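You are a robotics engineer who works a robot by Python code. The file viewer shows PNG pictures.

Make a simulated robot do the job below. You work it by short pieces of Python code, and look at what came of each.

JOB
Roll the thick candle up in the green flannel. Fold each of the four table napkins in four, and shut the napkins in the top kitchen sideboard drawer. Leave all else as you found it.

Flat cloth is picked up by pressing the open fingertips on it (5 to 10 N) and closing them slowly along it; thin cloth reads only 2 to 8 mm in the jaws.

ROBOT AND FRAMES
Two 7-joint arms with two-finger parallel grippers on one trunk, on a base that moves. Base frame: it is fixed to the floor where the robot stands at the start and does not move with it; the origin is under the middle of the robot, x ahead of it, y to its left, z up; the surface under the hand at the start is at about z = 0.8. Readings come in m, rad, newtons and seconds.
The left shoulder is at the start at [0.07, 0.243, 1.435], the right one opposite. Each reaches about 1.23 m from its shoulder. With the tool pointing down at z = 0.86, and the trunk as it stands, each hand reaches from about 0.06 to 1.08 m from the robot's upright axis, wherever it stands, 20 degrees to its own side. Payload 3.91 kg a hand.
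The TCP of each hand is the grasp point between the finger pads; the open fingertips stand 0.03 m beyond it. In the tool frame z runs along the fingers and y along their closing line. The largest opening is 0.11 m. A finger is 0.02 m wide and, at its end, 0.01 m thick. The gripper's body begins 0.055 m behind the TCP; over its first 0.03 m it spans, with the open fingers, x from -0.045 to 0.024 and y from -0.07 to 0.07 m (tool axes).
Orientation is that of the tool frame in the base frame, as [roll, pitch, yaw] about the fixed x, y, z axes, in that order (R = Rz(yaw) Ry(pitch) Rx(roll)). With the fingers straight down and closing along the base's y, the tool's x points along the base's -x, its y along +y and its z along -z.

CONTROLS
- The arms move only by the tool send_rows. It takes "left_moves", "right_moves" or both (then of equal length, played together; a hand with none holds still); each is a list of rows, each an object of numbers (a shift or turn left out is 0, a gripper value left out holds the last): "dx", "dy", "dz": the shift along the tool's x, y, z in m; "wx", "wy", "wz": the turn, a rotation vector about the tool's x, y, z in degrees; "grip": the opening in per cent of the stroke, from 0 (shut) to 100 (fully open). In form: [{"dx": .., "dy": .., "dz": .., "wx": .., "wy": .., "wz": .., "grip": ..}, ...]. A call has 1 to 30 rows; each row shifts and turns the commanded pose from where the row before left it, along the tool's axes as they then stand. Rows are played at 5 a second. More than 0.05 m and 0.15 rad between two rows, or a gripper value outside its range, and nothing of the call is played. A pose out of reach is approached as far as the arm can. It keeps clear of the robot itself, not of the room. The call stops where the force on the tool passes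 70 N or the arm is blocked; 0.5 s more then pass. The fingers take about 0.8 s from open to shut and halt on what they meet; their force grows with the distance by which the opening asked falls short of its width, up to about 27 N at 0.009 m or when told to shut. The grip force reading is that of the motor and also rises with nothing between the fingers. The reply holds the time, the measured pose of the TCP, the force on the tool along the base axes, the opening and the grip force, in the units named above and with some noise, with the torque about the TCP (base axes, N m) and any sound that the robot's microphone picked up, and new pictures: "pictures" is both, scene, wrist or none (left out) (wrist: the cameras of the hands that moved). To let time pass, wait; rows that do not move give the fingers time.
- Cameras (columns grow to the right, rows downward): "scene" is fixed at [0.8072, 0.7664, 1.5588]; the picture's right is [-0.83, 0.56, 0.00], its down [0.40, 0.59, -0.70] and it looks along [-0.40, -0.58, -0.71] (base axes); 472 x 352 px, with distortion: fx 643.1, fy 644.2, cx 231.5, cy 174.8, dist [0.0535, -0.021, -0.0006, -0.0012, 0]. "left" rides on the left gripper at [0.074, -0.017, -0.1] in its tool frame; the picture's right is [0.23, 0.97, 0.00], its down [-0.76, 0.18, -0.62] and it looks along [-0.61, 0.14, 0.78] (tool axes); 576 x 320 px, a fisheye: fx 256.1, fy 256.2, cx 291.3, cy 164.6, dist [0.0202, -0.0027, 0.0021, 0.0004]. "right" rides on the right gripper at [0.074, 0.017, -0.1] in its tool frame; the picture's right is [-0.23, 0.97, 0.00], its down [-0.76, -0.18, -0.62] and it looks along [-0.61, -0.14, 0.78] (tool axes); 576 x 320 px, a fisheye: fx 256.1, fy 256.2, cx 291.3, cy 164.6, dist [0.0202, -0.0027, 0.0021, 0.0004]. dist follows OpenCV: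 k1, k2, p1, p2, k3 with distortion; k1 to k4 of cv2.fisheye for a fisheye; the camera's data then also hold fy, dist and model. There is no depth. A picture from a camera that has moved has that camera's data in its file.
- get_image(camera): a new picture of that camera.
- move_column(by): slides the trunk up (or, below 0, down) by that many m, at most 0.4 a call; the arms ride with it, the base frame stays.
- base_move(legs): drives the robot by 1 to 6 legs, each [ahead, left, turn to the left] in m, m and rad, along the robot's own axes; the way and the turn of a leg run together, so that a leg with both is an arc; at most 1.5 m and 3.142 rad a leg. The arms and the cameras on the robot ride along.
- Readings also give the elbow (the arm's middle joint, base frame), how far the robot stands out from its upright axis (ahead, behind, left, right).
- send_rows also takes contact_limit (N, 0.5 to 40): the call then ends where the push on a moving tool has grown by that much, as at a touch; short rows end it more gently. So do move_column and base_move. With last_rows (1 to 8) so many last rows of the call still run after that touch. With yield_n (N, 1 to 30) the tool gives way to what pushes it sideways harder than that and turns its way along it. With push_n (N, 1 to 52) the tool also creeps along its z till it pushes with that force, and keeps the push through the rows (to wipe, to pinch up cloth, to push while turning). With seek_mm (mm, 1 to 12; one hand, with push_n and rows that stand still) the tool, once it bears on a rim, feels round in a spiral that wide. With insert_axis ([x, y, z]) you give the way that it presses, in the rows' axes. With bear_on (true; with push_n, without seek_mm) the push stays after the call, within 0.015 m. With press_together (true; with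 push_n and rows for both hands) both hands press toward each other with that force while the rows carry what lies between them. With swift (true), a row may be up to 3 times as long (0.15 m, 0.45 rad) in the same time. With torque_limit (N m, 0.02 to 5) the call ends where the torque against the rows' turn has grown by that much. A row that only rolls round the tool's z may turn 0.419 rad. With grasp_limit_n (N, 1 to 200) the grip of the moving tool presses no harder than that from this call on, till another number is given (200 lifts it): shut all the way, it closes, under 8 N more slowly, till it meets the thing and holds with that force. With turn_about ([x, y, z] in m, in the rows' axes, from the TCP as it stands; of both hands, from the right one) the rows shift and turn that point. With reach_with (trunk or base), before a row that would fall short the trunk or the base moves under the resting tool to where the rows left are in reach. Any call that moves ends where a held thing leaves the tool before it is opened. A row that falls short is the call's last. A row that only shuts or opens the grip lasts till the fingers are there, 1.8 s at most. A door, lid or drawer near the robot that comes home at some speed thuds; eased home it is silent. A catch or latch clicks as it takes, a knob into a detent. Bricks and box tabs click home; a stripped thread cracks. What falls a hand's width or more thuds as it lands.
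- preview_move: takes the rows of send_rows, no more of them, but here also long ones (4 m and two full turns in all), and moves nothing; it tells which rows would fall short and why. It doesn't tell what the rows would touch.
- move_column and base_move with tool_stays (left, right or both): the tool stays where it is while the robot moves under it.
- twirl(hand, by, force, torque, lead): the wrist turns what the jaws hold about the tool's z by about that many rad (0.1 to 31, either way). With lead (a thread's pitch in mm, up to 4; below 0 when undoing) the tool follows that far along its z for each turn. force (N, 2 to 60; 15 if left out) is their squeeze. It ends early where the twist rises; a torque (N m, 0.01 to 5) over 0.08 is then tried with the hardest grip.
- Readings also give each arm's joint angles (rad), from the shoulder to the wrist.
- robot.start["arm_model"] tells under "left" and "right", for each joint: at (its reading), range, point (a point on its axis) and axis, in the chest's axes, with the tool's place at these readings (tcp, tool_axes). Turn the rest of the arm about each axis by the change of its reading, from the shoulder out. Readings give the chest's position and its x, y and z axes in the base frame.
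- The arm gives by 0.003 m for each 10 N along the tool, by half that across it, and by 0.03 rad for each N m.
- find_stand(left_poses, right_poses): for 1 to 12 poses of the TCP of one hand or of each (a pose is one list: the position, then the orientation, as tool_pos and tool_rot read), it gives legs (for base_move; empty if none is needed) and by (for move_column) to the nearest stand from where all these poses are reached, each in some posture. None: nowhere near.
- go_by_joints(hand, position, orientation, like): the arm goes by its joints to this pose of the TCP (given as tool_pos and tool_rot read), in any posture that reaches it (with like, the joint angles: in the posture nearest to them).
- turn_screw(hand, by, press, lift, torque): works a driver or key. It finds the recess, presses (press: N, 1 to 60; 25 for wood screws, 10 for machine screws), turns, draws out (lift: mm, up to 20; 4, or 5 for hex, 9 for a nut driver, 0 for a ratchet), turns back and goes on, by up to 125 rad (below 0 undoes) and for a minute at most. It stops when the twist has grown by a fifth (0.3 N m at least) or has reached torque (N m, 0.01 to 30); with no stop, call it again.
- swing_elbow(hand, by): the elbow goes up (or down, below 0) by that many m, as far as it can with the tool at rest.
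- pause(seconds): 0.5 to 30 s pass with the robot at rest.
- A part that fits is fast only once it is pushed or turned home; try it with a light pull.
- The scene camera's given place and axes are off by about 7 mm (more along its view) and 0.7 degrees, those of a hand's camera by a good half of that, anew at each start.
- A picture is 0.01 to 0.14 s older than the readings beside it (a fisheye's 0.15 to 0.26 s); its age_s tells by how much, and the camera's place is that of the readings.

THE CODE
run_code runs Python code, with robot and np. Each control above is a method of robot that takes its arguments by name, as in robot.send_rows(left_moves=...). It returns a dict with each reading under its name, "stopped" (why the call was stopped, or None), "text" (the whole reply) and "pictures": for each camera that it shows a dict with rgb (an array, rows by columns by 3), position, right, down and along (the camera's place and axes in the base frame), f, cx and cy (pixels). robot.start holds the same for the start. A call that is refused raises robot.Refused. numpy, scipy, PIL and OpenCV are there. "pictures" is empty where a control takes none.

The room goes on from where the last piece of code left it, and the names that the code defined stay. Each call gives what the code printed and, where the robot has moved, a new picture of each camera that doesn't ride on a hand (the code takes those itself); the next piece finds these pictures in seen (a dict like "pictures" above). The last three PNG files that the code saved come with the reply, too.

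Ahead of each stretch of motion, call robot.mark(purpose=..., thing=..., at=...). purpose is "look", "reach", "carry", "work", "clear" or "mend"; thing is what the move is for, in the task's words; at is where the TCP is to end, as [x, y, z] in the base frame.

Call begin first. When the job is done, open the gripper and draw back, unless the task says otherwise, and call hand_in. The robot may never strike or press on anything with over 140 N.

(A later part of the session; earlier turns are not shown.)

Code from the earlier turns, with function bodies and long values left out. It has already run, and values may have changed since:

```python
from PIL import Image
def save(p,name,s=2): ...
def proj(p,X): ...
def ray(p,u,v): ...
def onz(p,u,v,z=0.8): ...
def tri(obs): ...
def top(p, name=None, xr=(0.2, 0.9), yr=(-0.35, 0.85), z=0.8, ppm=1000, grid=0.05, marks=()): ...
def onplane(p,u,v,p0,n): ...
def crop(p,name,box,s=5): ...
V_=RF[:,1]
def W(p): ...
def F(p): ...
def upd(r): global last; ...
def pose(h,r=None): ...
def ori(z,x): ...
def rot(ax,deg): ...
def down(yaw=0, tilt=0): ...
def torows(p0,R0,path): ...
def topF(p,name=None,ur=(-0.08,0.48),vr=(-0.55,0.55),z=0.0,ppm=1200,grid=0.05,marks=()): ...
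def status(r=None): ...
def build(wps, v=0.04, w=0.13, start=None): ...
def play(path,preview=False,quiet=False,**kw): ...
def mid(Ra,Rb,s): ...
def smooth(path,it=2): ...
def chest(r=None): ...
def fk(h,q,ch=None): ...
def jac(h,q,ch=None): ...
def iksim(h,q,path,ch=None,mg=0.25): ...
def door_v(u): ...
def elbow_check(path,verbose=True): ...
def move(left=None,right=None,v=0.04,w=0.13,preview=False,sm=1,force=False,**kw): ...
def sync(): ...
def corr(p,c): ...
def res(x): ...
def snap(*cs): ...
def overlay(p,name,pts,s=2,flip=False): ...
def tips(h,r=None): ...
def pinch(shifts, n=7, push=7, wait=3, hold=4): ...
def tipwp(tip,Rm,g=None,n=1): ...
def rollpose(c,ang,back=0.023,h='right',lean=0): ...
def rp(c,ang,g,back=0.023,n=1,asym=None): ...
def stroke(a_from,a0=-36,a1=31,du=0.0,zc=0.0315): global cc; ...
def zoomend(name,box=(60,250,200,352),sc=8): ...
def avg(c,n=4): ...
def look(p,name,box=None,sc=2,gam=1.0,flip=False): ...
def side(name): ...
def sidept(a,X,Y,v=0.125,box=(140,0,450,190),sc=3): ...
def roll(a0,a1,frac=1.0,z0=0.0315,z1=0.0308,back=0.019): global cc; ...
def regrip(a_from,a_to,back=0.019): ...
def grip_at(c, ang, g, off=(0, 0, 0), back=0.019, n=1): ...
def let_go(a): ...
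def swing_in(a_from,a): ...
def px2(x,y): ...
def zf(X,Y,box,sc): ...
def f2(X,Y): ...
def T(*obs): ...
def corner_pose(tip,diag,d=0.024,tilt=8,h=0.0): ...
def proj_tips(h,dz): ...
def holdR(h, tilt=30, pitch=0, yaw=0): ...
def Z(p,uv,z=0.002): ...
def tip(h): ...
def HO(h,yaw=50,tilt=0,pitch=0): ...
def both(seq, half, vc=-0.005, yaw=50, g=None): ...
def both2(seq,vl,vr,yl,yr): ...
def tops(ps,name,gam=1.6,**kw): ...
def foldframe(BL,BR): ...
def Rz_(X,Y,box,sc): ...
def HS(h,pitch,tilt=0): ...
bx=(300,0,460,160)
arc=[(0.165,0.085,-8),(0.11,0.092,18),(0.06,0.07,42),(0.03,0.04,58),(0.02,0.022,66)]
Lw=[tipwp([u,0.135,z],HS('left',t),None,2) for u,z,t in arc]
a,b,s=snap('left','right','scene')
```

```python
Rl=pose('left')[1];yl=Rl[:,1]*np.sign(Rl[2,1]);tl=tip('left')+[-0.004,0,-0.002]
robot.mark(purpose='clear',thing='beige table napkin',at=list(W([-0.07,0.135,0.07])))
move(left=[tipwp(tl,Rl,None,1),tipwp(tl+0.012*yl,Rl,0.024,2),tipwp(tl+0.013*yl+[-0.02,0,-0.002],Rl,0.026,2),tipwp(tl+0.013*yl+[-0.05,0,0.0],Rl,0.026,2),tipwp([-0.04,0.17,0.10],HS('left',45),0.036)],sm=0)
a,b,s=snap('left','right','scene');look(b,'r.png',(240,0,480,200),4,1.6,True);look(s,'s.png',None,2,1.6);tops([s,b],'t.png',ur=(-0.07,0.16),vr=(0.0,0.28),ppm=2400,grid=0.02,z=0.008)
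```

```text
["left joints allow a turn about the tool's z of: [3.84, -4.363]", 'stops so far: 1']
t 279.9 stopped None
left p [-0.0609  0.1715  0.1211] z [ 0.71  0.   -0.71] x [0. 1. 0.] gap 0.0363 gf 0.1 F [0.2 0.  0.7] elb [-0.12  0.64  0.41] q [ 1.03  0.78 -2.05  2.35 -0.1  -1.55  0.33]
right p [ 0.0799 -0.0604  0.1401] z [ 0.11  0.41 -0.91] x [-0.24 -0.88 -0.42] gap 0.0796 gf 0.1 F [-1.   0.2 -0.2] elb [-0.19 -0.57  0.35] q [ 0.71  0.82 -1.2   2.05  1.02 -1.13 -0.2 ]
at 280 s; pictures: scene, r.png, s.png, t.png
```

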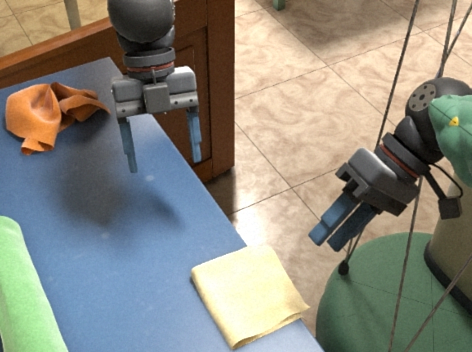

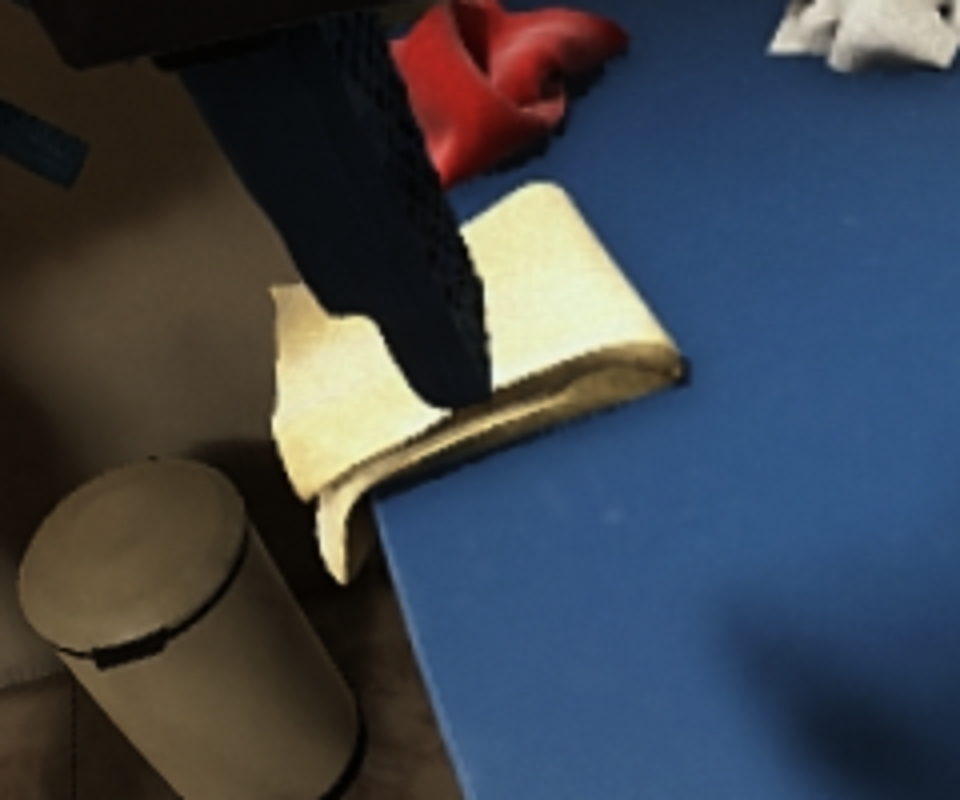

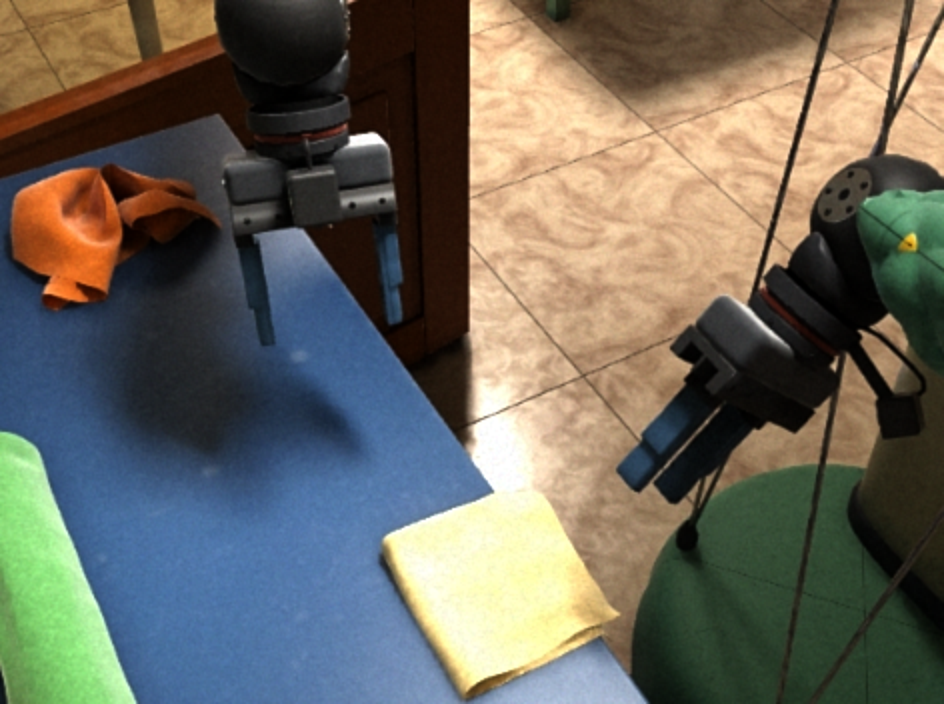

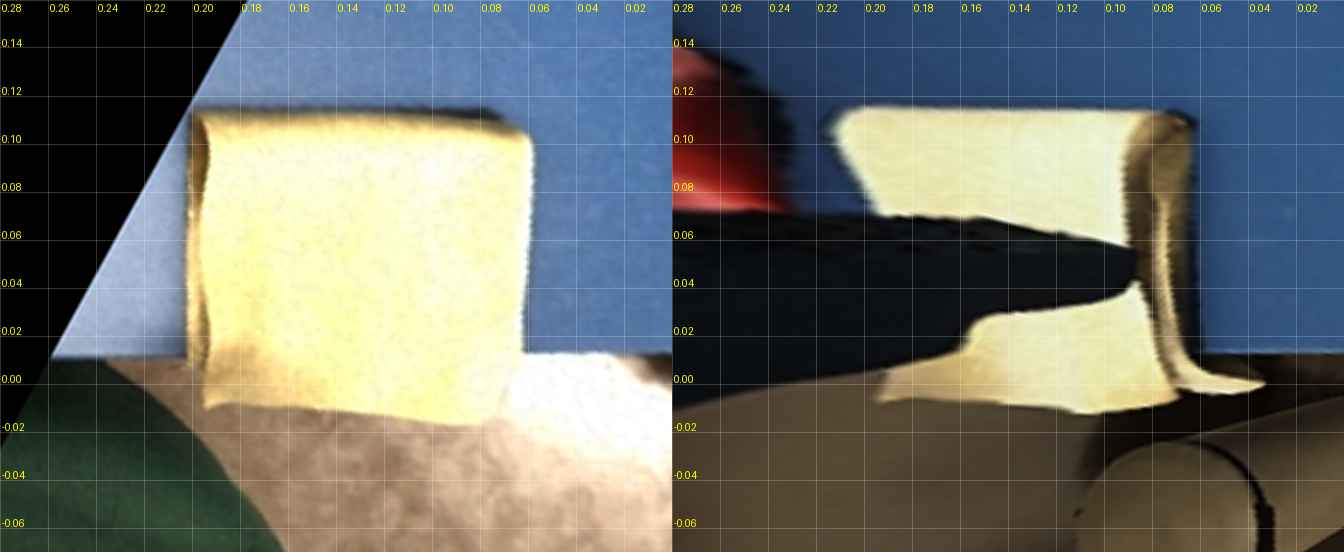

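```python
import inspect
status()
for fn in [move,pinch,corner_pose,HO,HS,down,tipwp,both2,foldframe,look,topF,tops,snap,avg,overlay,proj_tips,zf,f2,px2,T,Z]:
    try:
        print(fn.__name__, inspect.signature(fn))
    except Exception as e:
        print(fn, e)
ps=snap('left','right','scene')
print(type(ps))
```

```text
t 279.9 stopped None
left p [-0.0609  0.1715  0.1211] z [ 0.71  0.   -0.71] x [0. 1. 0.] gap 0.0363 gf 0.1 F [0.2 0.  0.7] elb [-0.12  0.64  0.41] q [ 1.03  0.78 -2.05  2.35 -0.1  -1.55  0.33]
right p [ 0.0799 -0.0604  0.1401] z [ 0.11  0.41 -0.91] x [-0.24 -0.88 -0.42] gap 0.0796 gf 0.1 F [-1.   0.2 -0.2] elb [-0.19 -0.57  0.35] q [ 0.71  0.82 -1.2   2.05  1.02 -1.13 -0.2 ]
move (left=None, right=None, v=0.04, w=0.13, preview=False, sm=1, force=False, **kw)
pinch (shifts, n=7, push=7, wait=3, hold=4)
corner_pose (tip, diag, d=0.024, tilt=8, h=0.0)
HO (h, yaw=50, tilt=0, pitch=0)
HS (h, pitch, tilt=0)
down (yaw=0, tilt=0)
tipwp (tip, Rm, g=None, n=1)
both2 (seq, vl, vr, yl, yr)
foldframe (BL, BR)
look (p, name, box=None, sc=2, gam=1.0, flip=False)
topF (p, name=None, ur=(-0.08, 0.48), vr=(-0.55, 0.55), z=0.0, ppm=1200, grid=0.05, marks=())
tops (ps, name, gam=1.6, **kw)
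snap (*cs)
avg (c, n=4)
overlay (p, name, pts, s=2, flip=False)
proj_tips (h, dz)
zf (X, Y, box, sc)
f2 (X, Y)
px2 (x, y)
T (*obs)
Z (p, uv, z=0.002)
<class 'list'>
at 280 s; pictures: none, as the robot has not moved
```

```python
pl,pr,psn=ps
look(psn,'s.png')
look(pl,'l.png',flip=True)
look(pr,'r.png',flip=True)
```

```text
at 280 s; pictures: s.png, l.png, r.png
```

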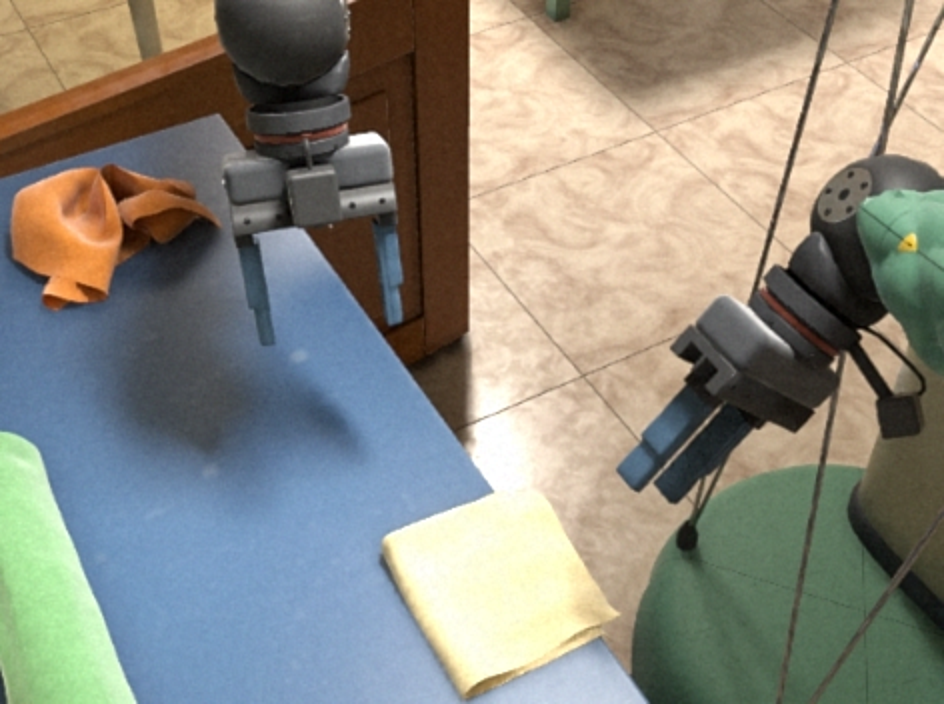

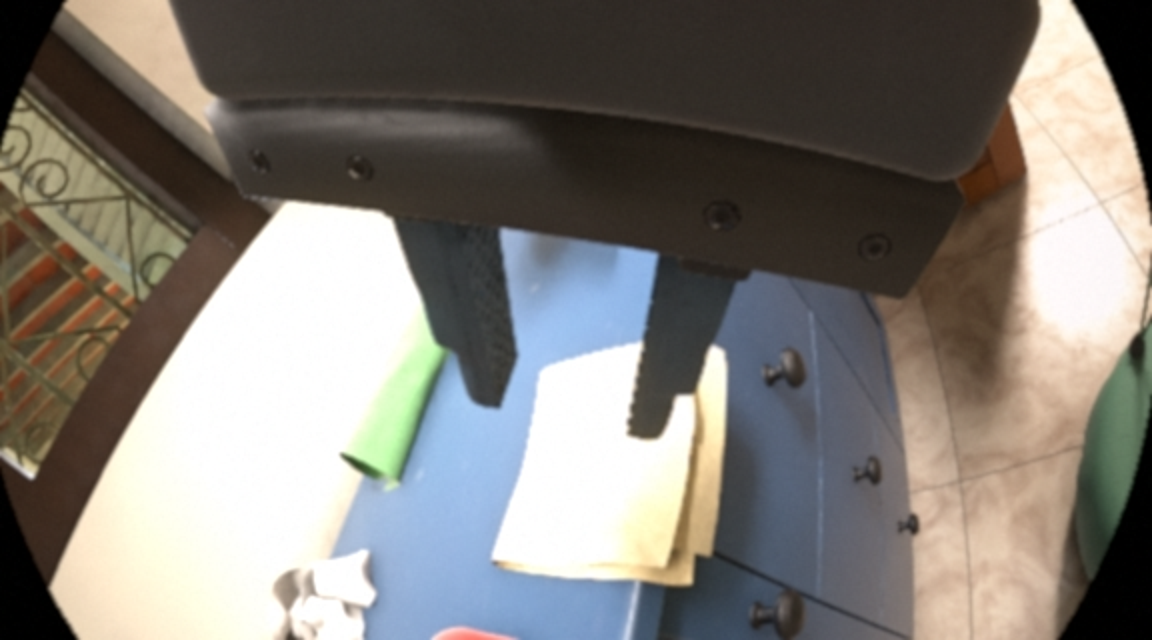

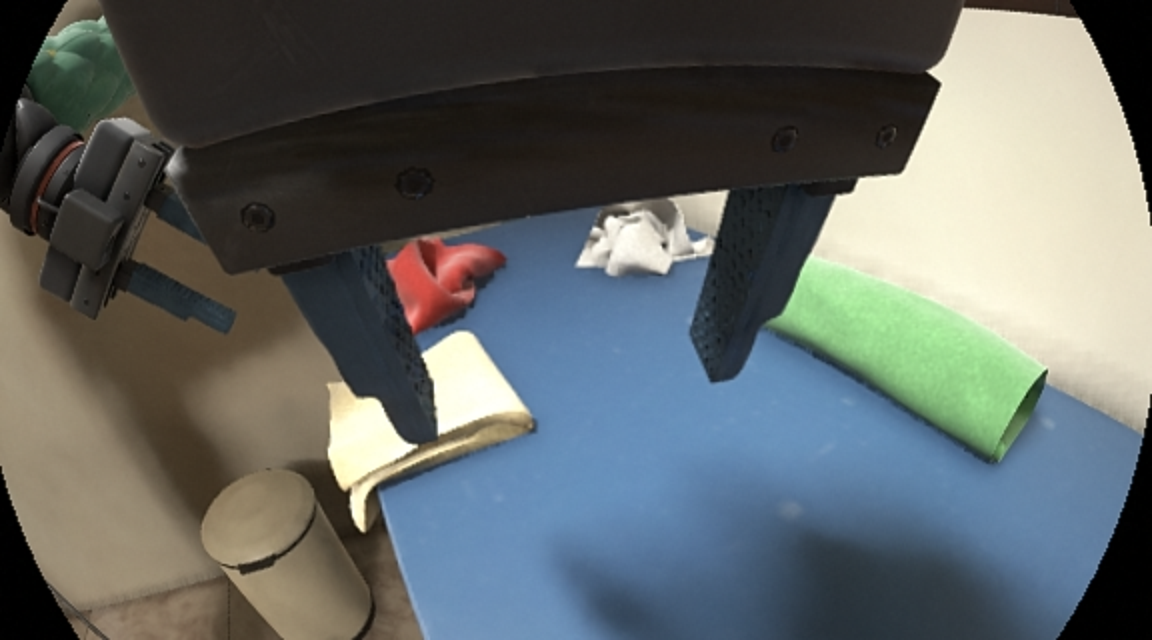

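```python
pa=avg('scene',6)
look(pa,'s.png',box=(0,60,130,170),sc=8)
topF(pa,'t.png',ur=(-0.02,0.36),vr=(-0.52,-0.12),ppm=2200,grid=0.05)
print(robot.start['pictures'].keys())
```

```text
dict_keys(['scene', 'right', 'left'])
at 280 s; pictures: s.png, t.png
```

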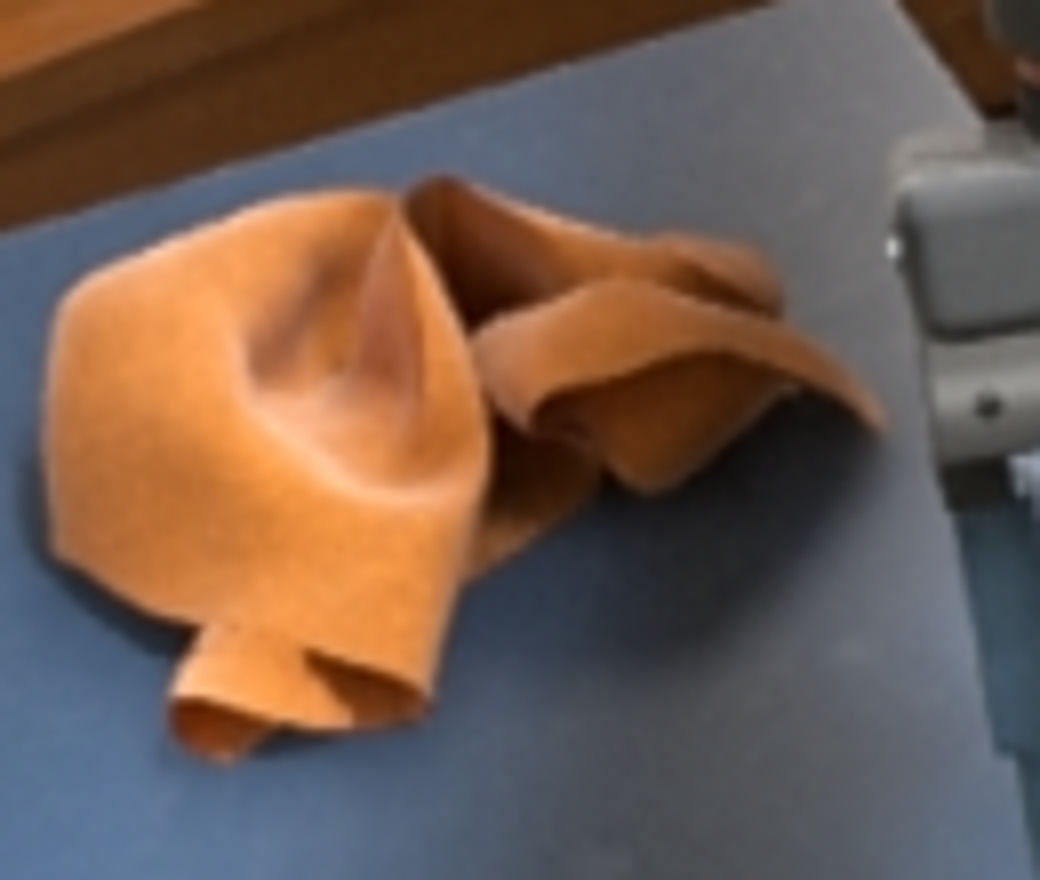

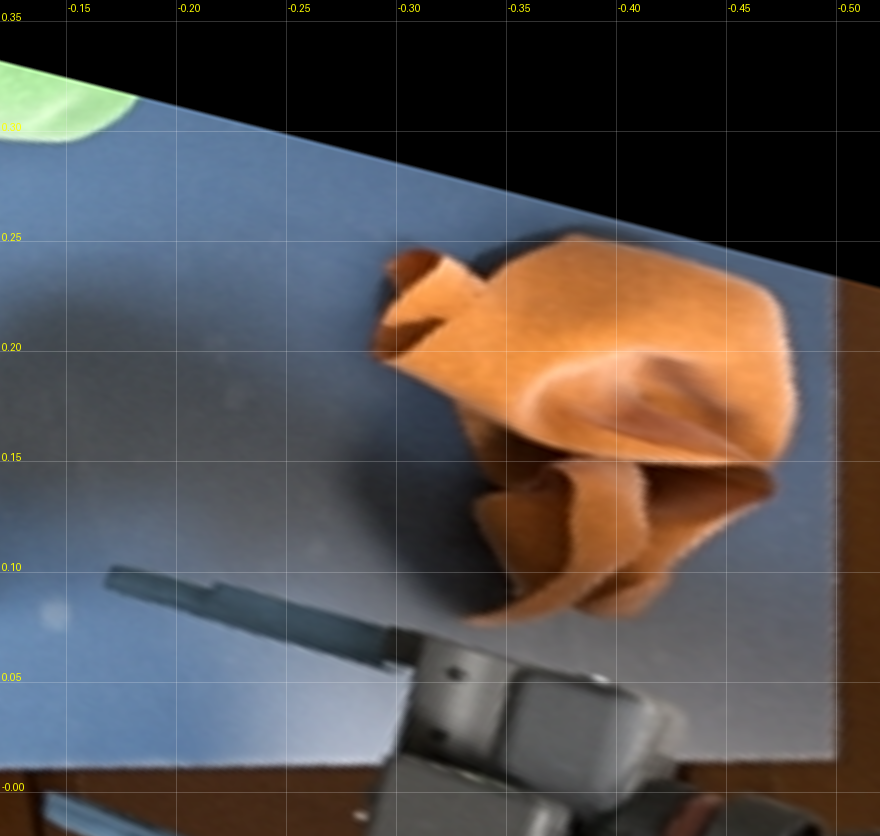

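```python
pr0=avg('right',4)
look(pr0,'r.png',box=(576-270,320-180,576-170,320-100),sc=10,flip=True)
wp=[(np.array([0.03,0.30,0.17]),down(-15,0),0.036,1)]
move(left=wp,preview=True)
```

```text
left elbow clearance 0.12 at [-0.2   0.73  0.48] end [-0.2   0.73  0.48] minz 0.42 q_end [ 1.03  1.04 -1.54  2.15  1.1  -1.36  0.88] least margin j4 0.17
12 rows: every row is in reach
at 280 s; pictures: scene, r.png
```

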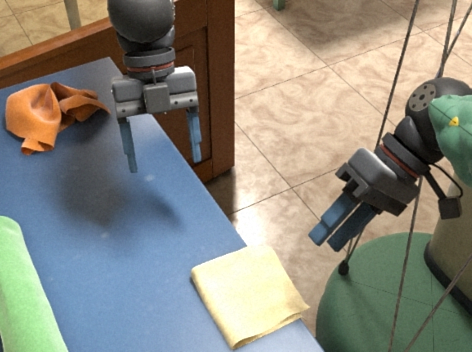

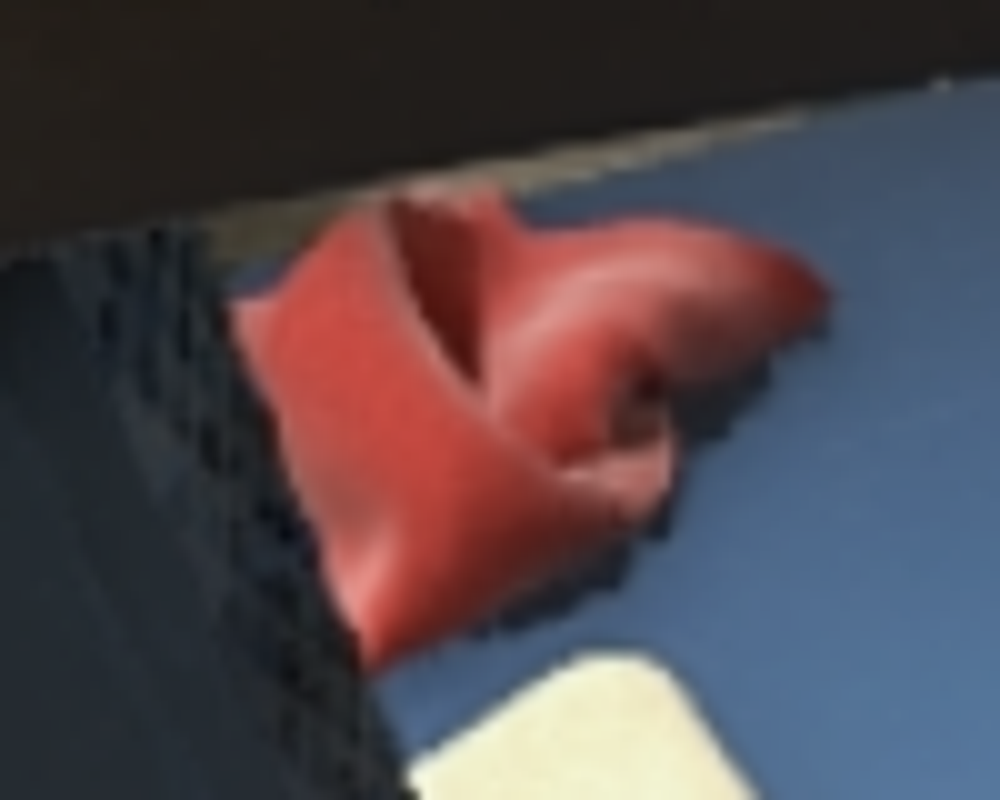

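```python
for p,R in [([0.03,0.29,0.16],down(-15,0)),([0.03,0.29,0.16],down(0,10)),([0.03,0.29,0.16],down(20,10)),([0.03,0.29,0.16],down(-45,0)),([0.05,0.29,0.16],down(30,0)),([0.07,0.27,0.04],down(30,5)),([0.12,0.42,0.04],down(-90,0))]:
    print(p);move(left=[(np.array(p),R,0.036,1)],preview=True)
```

```text
[0.03, 0.29, 0.16]
   left elbow clearance 0.13 at [-0.19  0.72  0.47] end [-0.19  0.72  0.47] minz 0.42 q_end [ 1.01  1.02 -1.53  2.14  1.08 -1.36  0.9 ] least margin j4 0.17
12 rows: every row is in reach
[0.03, 0.29, 0.16]
   left elbow clearance 0.12 at [-0.22  0.73  0.46] end [-0.22  0.73  0.46] minz 0.42 q_end [ 0.92  1.05 -1.47  2.2   0.87 -1.32  1.22] least margin j4 0.17
13 rows: every row is in reach
[0.03, 0.29, 0.16]
   left elbow clearance 0.13 at [-0.22  0.72  0.43] end [-0.22  0.72  0.43] minz 0.41 q_end [ 0.82  1.01 -1.35  2.19  0.83 -1.44  1.54] least margin j4 0.17
16 rows: every row is in reach
[0.03, 0.29, 0.16]
   left elbow clearance 0.13 at [-0.17  0.72  0.51] end [-0.17  0.72  0.51] minz 0.43 q_end [ 1.16  1.02 -1.71  2.14  1.11 -1.29  0.41] least margin j4 0.17
9 rows: every row is in reach
[0.05, 0.29, 0.16]
   left elbow clearance 0.14 at [-0.22  0.71  0.41] end [-0.22  0.71  0.41] minz 0.40 q_end [ 0.79  0.98 -1.25  2.1   1.04 -1.48  1.59] least margin j4 0.18
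17 rows: every row is in reach
[0.07, 0.27, 0.04]
   left elbow clearance 0.18 at [-0.21  0.67  0.35] end [-0.21  0.67  0.35] minz 0.35 q_end [ 0.69  0.86 -1.3   1.92  0.82 -1.37  1.59] least margin j4 0.19
17 rows: every row is in reach
[0.12, 0.42, 0.04]
   left elbow clearance 0.14 at [-0.16  0.71  0.53] end [-0.13  0.7   0.56] minz 0.45 q_end [ 1.39  0.96 -2.16  1.76  1.28 -0.88 -0.64] least margin j4 0.20
8 rows: every row is in reach
at 280 s; pictures: scene
```

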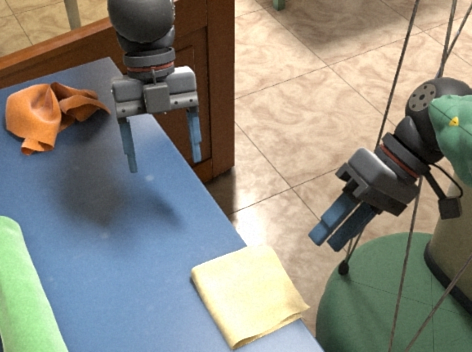

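```python
robot.mark(purpose='reach',thing='red table napkin',at=list(W([0.04,0.29,0.15])))
move(left=[(np.array([0.04,0.29,0.15]),down(-15,0),0.036,1)])
pl1=avg('left',3);pr1=avg('right',3)
look(pl1,'l.png',flip=True)
topF(pl1,'t.png',ur=(-0.04,0.30),vr=(0.16,0.52),ppm=2400,grid=0.05)
```

```text
["left joints allow a turn about the tool's z of: [4.014, -2.618]", 'stops so far: 1']
t 283.5 stopped None
left p [0.0397 0.2896 0.1504] z [ 0. -0. -1.] x [-0.97  0.26 -0.  ] gap 0.0363 gf 0.0 F [-0.   0.2  0.2] elb [-0.19  0.72  0.46] q [ 1.    1.01 -1.52  2.13  1.07 -1.37  0.91]
right p [ 0.08   -0.0597  0.14  ] z [ 0.11  0.41 -0.91] x [-0.24 -0.88 -0.42] gap 0.0796 gf 0.0 F [-1.2  0.4 -0.3] elb [-0.19 -0.57  0.34] q [ 0.71  0.82 -1.2   2.05  1.02 -1.13 -0.2 ]
at 284 s; pictures: scene, l.png, t.png
```

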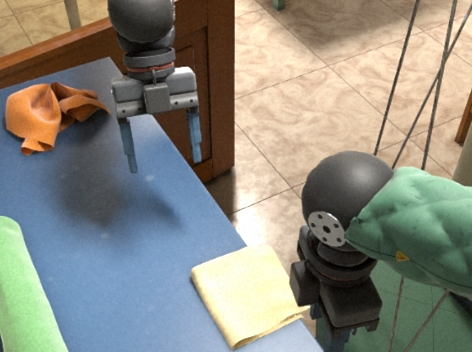

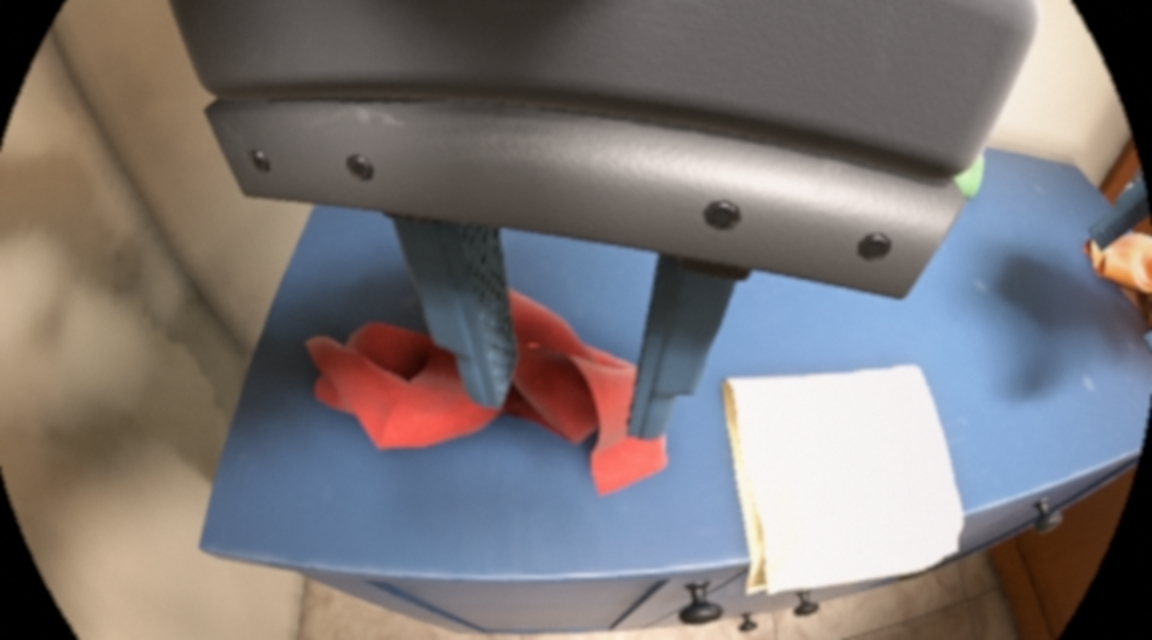

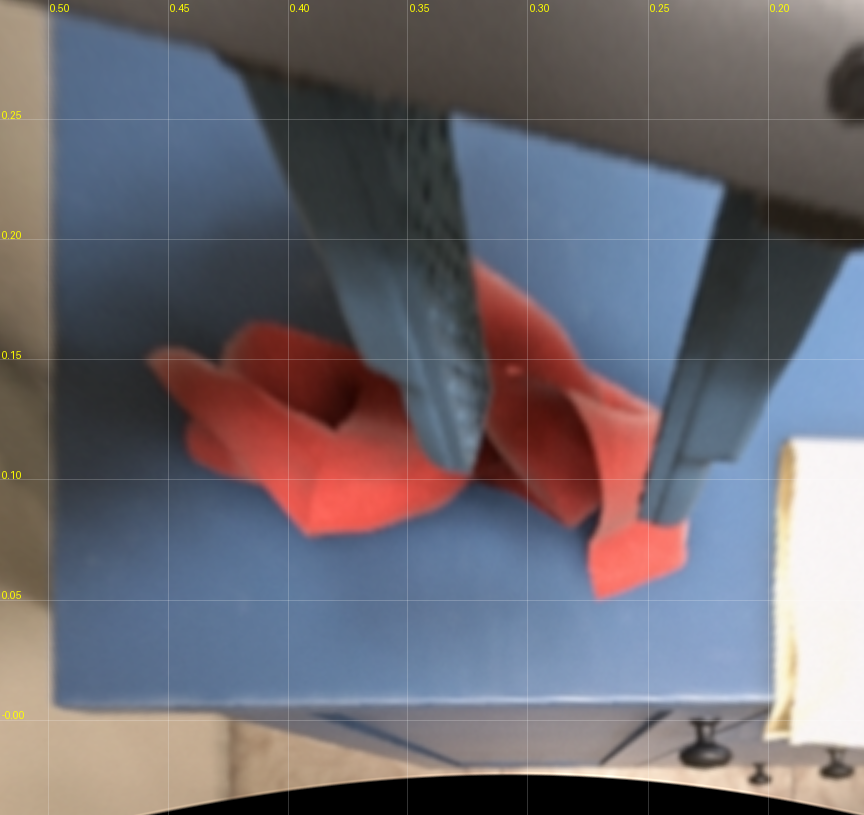

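```python
pl1=avg('left',8);pr1=avg('right',6)
bl=(576-350,320-260,576-140,320-130)
look(pl1,'l.png',box=bl,sc=6,flip=True,gam=1.3)
br=(576-270,320-190,576-170,320-100)
look(pr1,'r.png',box=br,sc=10,flip=True,gam=0.9)
```

```text
at 284 s; pictures: l.png, r.png
```

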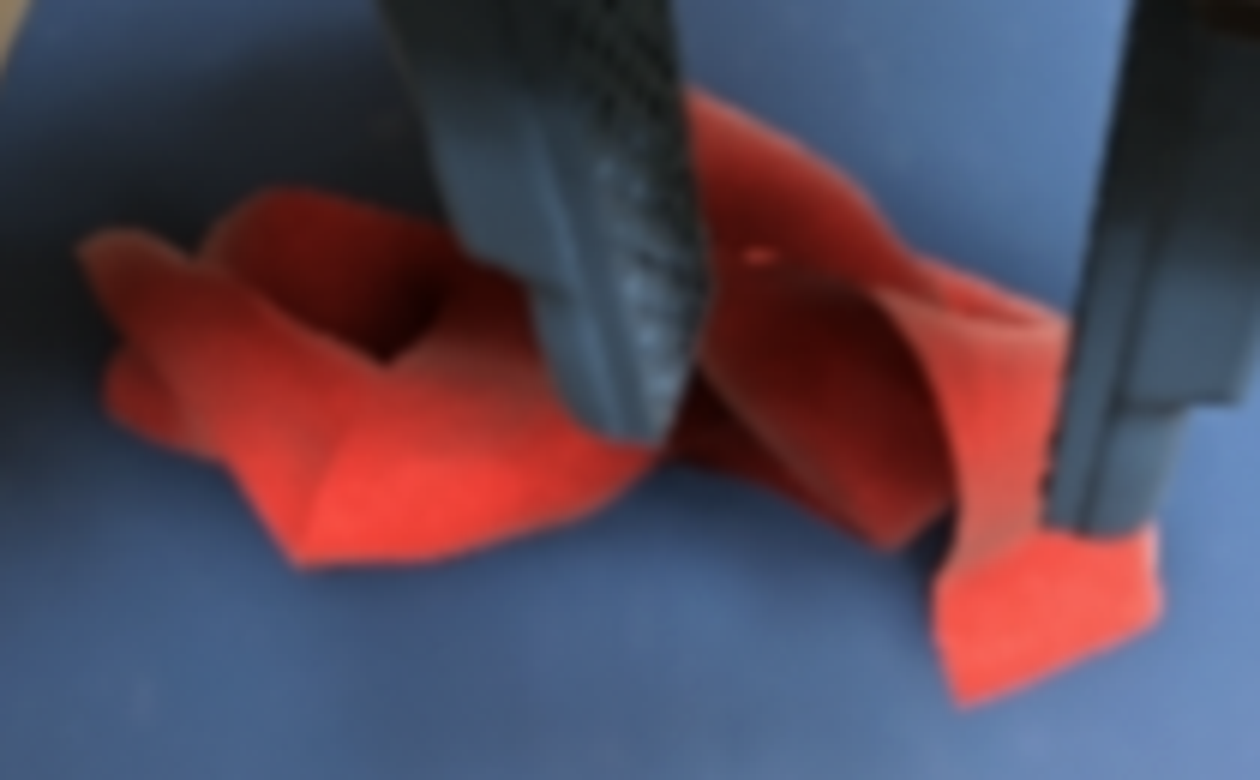

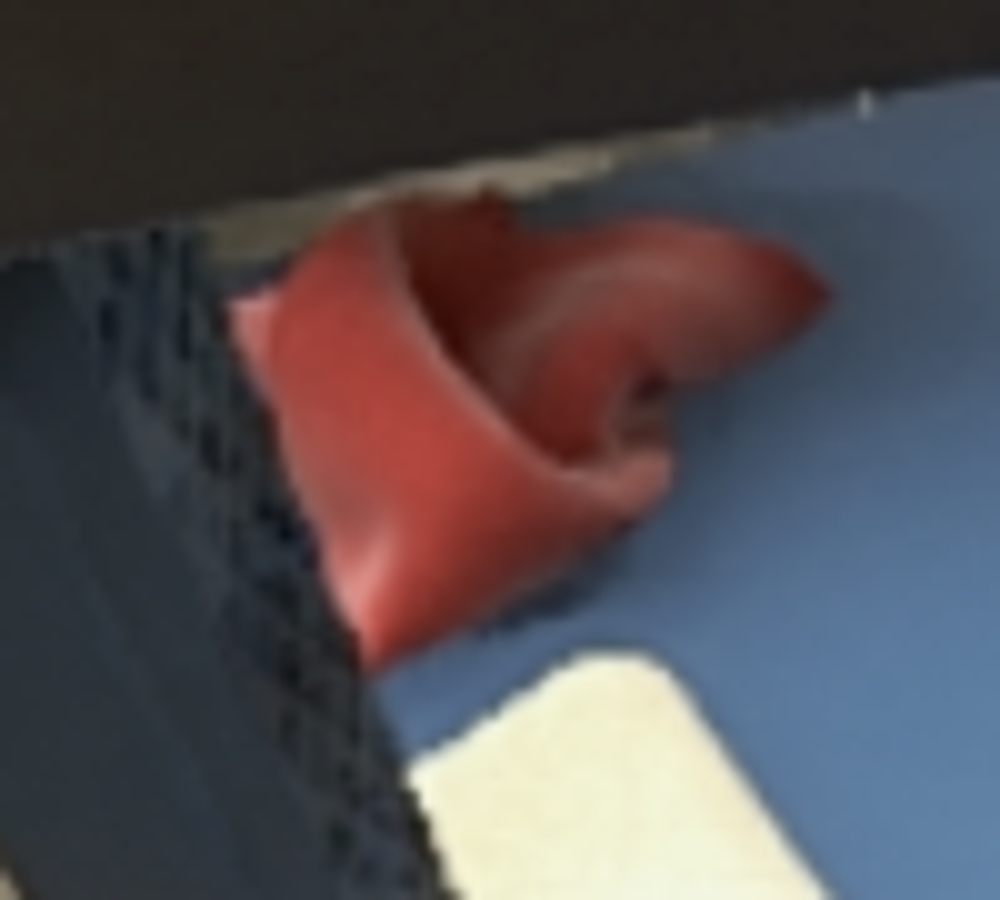

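```python
for q in [(962,710),(1163,608),(1157,530),(935,595),(1030,535)]:
    print(Z(pl1,zf(*q,bl,6)).round(4))
T((pl1,zf(875,288,bl,6)),(pr1,zf(390,205,br,10)))
T((pl1,zf(297,568,bl,6)),(pr1,zf(230,303,br,10)))
T((pl1,zf(1163,608,bl,6)),(pr1,zf(368,672,br,10)))
T((pl1,zf(1060,320,bl,6)),(pr1,zf(600,500,br,10)))
p,Rm=corner_pose([0.051,0.271],[np.cos(np.radians(-30)),np.sin(np.radians(-30))],d=0.027,tilt=5)
print(p,Rm)
move(left=[(p+[0,0,0.035],Rm,0.032,1)],preview=True)
```

```text
[0.0488 0.2709 0.002 ]
[0.0657 0.2342 0.002 ]
[0.081  0.2334 0.002 ]
[0.0703 0.2744 0.002 ]
[0.0813 0.2567 0.002 ]
[0.0969 0.2847 0.0675] [[np.float64(0.3), np.float64(4.4)], [np.float64(1.5), np.float64(-1.6)]]
[0.0703 0.3823 0.0267] [[np.float64(0.3), np.float64(4.9)], [np.float64(1.7), np.float64(-1.5)]]
[0.0686 0.2349 0.0047] [[np.float64(0.5), np.float64(3.4)], [np.float64(1.7), np.float64(-1.3)]]
[0.1193 0.2493 0.0173] [[np.float64(0.1), np.float64(1.5)], [np.float64(0.6), np.float64(-0.7)]]
[0.0721 0.2588 0.0308] [[-0.8627  0.5     0.0755]
 [ 0.4981  0.866  -0.0436]
 [-0.0872  0.     -0.9962]]
   left elbow clearance 0.14 at [-0.18  0.71  0.45] end [-0.17  0.68  0.42] minz 0.42 q_end [ 0.95  0.9  -1.58  1.96  0.95 -1.2   0.64] least margin j4 0.45
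3 rows: every row is in reach
at 284 s; pictures: scene
```

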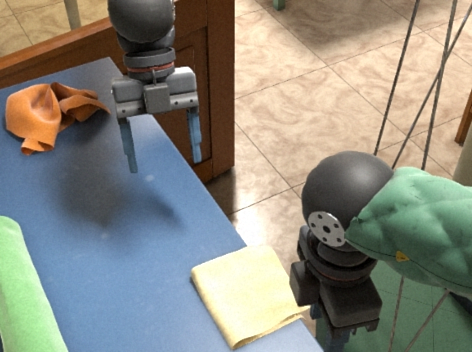

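```python
a=np.radians(-28)
pc,Rc=corner_pose([0.049,0.271],[np.cos(a),np.sin(a)],d=0.026,tilt=6)
robot.mark(purpose='reach',thing='corner of the red table napkin',at=list(W(pc)))
move(left=[(pc+[-0.022,0.008,0.075],Rc,0.034,1),(pc+[-0.016,0.006,0.03],Rc,0.034,2)])
pl2=avg('left',4)
off=pc-pose('left')[0]
overlay(pl2,'l.png',[t+off for t in tips('left')],s=2,flip=True)
im=Image.open('l.png').crop((300,150,850,600));im.resize((1100,900),Image.BICUBIC).save('l.png')
```

```text
["left joints allow a turn about the tool's z of: [4.189, -3.491]", 'stops so far: 1']
t 284.8 stopped None
left p [0.053  0.2663 0.0607] z [ 0.09 -0.05 -0.99] x [-0.88  0.46 -0.1 ] gap 0.0332 gf 0.1 F [-0.1 -0.   0.5] elb [-0.18  0.7   0.42] q [ 0.92  0.94 -1.59  2.02  0.9  -1.18  0.71]
right p [ 0.0801 -0.0598  0.14  ] z [ 0.11  0.41 -0.91] x [-0.24 -0.88 -0.42] gap 0.0796 gf 0.1 F [-1.2  0.2 -0.3] elb [-0.19 -0.57  0.34] q [ 0.71  0.82 -1.2   2.05  1.02 -1.13 -0.2 ]
at 285 s; pictures: scene, l.png
```

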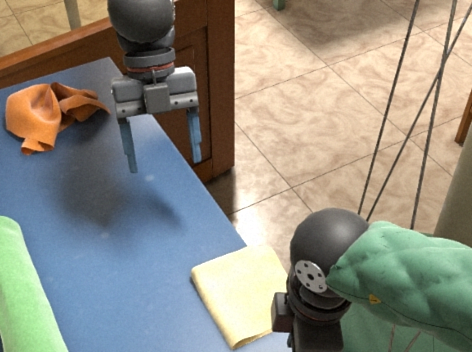

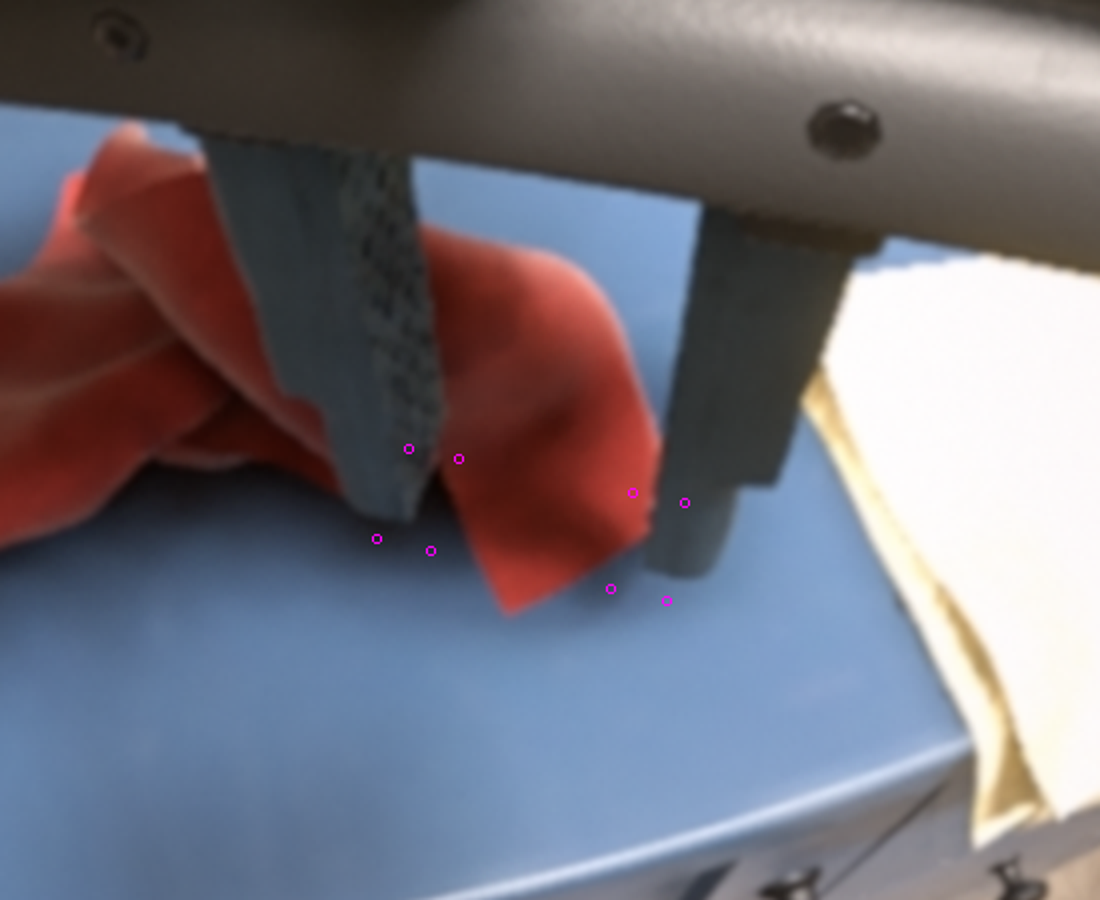

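```python
def c2(X,Y): return f2(300+X/2,150+Y/2)
t1=T((pl1,zf(962,710,bl,6)),(pl2,c2(510,613)))
T((pl1,zf(1163,608,bl,6)),(pl2,c2(652,530)))
pc,Rc=corner_pose(t1,[np.cos(a),np.sin(a)],d=0.034,tilt=6)
def foot(p,Rm,g): return [p+Rm@np.array([a_,s*b,0.03]) for s in(-1,1) for a_ in(-.01,.01) for b in(g/2,g/2+.01)]
topF(pl2,'t.png',ur=(0.0,0.16),vr=(0.18,0.34),ppm=5000,grid=0.02,marks=foot(pc,Rc,0.03),z=0.003)
print(pc)
```

```text
[0.039  0.272  0.0312] [[np.float64(-1.2), np.float64(-0.3)], [np.float64(2.0), np.float64(0.1)]]
[ 0.0726  0.2318 -0.0144] [[np.float64(1.0), np.float64(0.4)], [np.float64(-1.5), np.float64(-0.3)]]
[0.0663 0.2575 0.0309]
at 285 s; pictures: t.png
```

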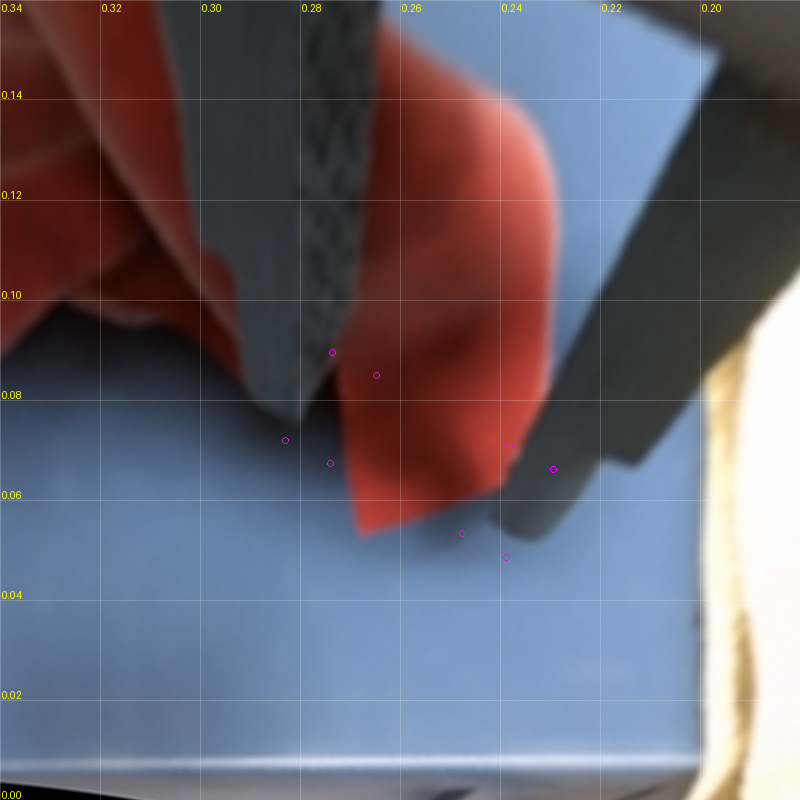

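```python
pc,Rc=tipwp([0.0765,0.256,0.006],down(-28,6))[:2]
move(left=[(pc+[-0.004,0.002,0.015],Rc,0.031,1),(pc,Rc,0.031,2)],quiet=True)
robot.mark(purpose='work',thing='corner of the red table napkin',at=list(W(pc)))
pinch({'left':[0,0,0]},n=6,push=7,wait=4,hold=3)
pl3,pr3=snap('left','right')
look(pl3,'l.png',flip=True)
look(pr3,'r.png',box=(576-330,320-240,576-130,320-80),sc=5,flip=True)
```

```text
["left joints allow a turn about the tool's z of: [4.189, -3.491]", 'stops so far: 1']
t 293.7 stopped None
left p [0.074  0.2571 0.032 ] z [ 0.09 -0.05 -0.99] x [-0.88  0.47 -0.1 ] gap 0.0018 gf 26.2 F [-0.4 -0.8  5.9] elb [-0.17  0.68  0.4 ] q [ 0.91  0.88 -1.58  1.93  0.89 -1.16  0.68]
right p [ 0.0798 -0.0604  0.1401] z [ 0.11  0.41 -0.91] x [-0.24 -0.88 -0.42] gap 0.0796 gf 0.0 F [-1.1  0.1 -0.4] elb [-0.19 -0.57  0.34] q [ 0.71  0.82 -1.2   2.05  1.02 -1.13 -0.2 ]
['stops so far: 1']
at 294 s; pictures: scene, l.png, r.png
```

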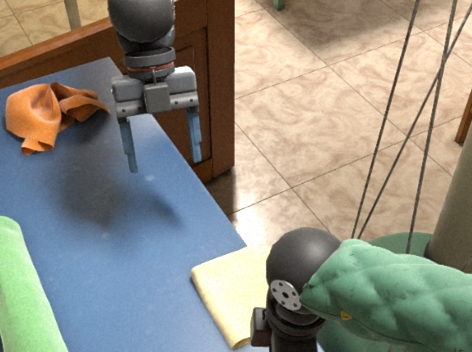

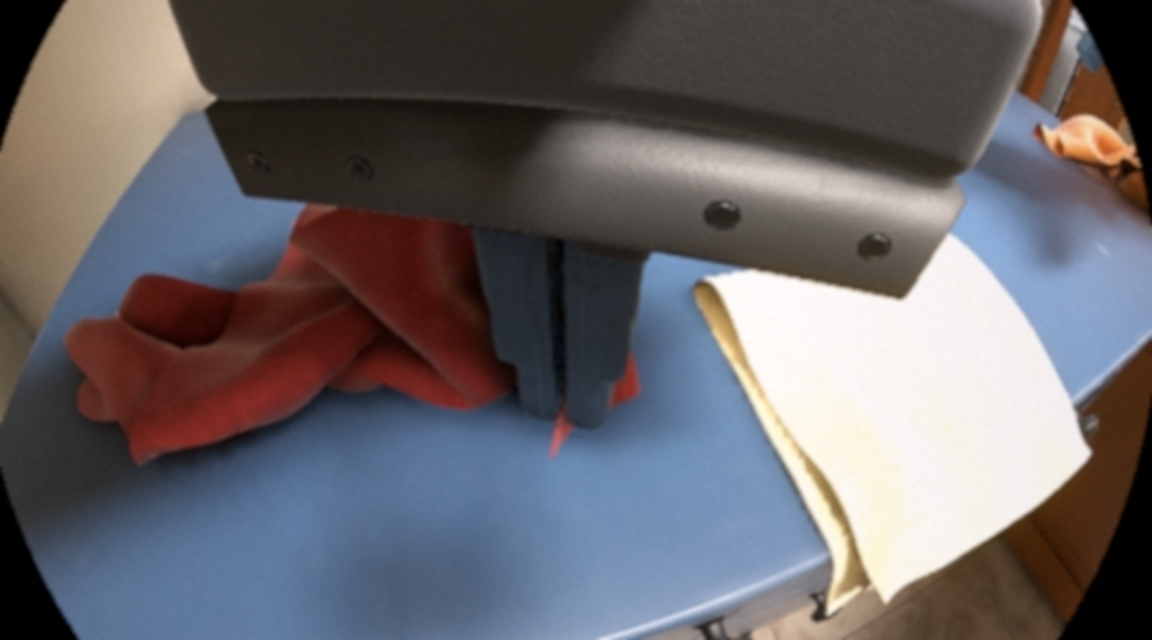

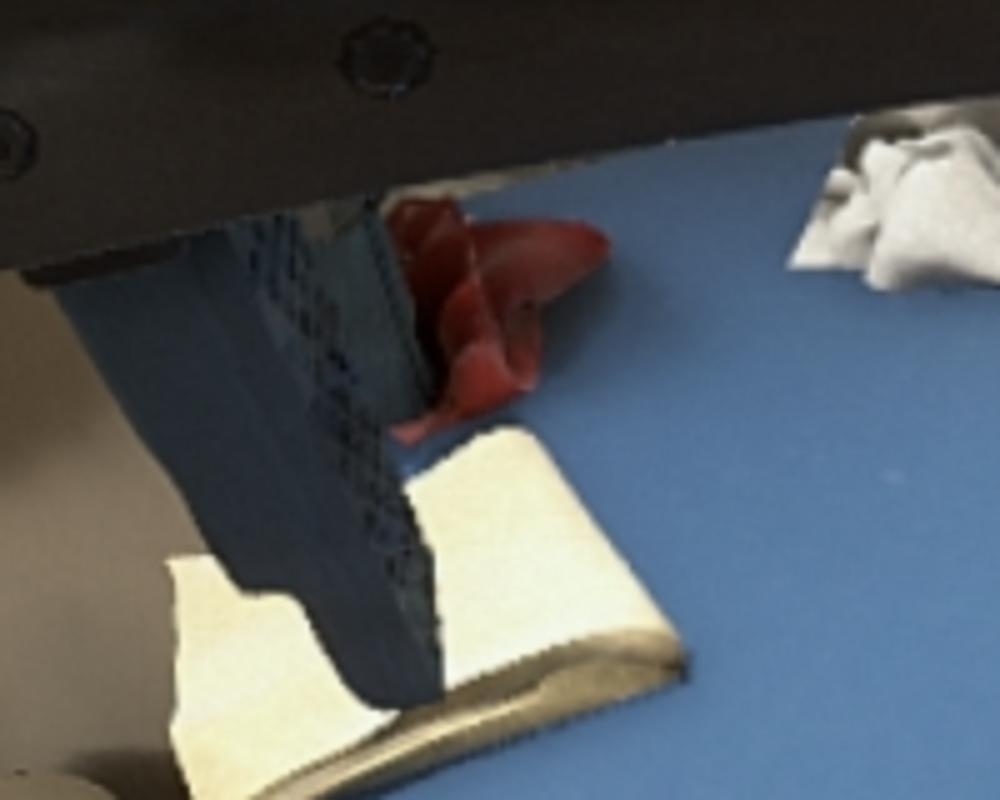

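```python
L=[tipwp([0.085,0.275,0.10],down(-28,3)),tipwp([0.10,0.275,0.25],down(-28,0)),tipwp([0.11,0.22,0.37],down(-30,0)),tipwp([0.11,0.10,0.395],down(-35,0)),tipwp([0.11,-0.02,0.39],down(-40,0))]
Rr=[(np.array([0.0,-0.20,0.16]),down(50,55),0.06,1)]
move(left=L,right=Rr,preview=True)
```

```text
left elbow clearance 0.14 at [-0.16  0.71  0.5 ] end [0.04 0.47 0.55] minz 0.41 q_end [ 1.38  0.43 -1.41  1.95  1.44 -1.71  0.8 ] least margin j6 0.30
   right elbow clearance 0.09 at [-0.39 -0.7   0.41] end [-0.39 -0.7   0.41] minz 0.35 q_end [ 0.19  1.19 -0.89  2.23  0.62 -0.38  0.26] least margin j4 0.28
22 rows: every row is in reach
at 294 s; pictures: scene
```

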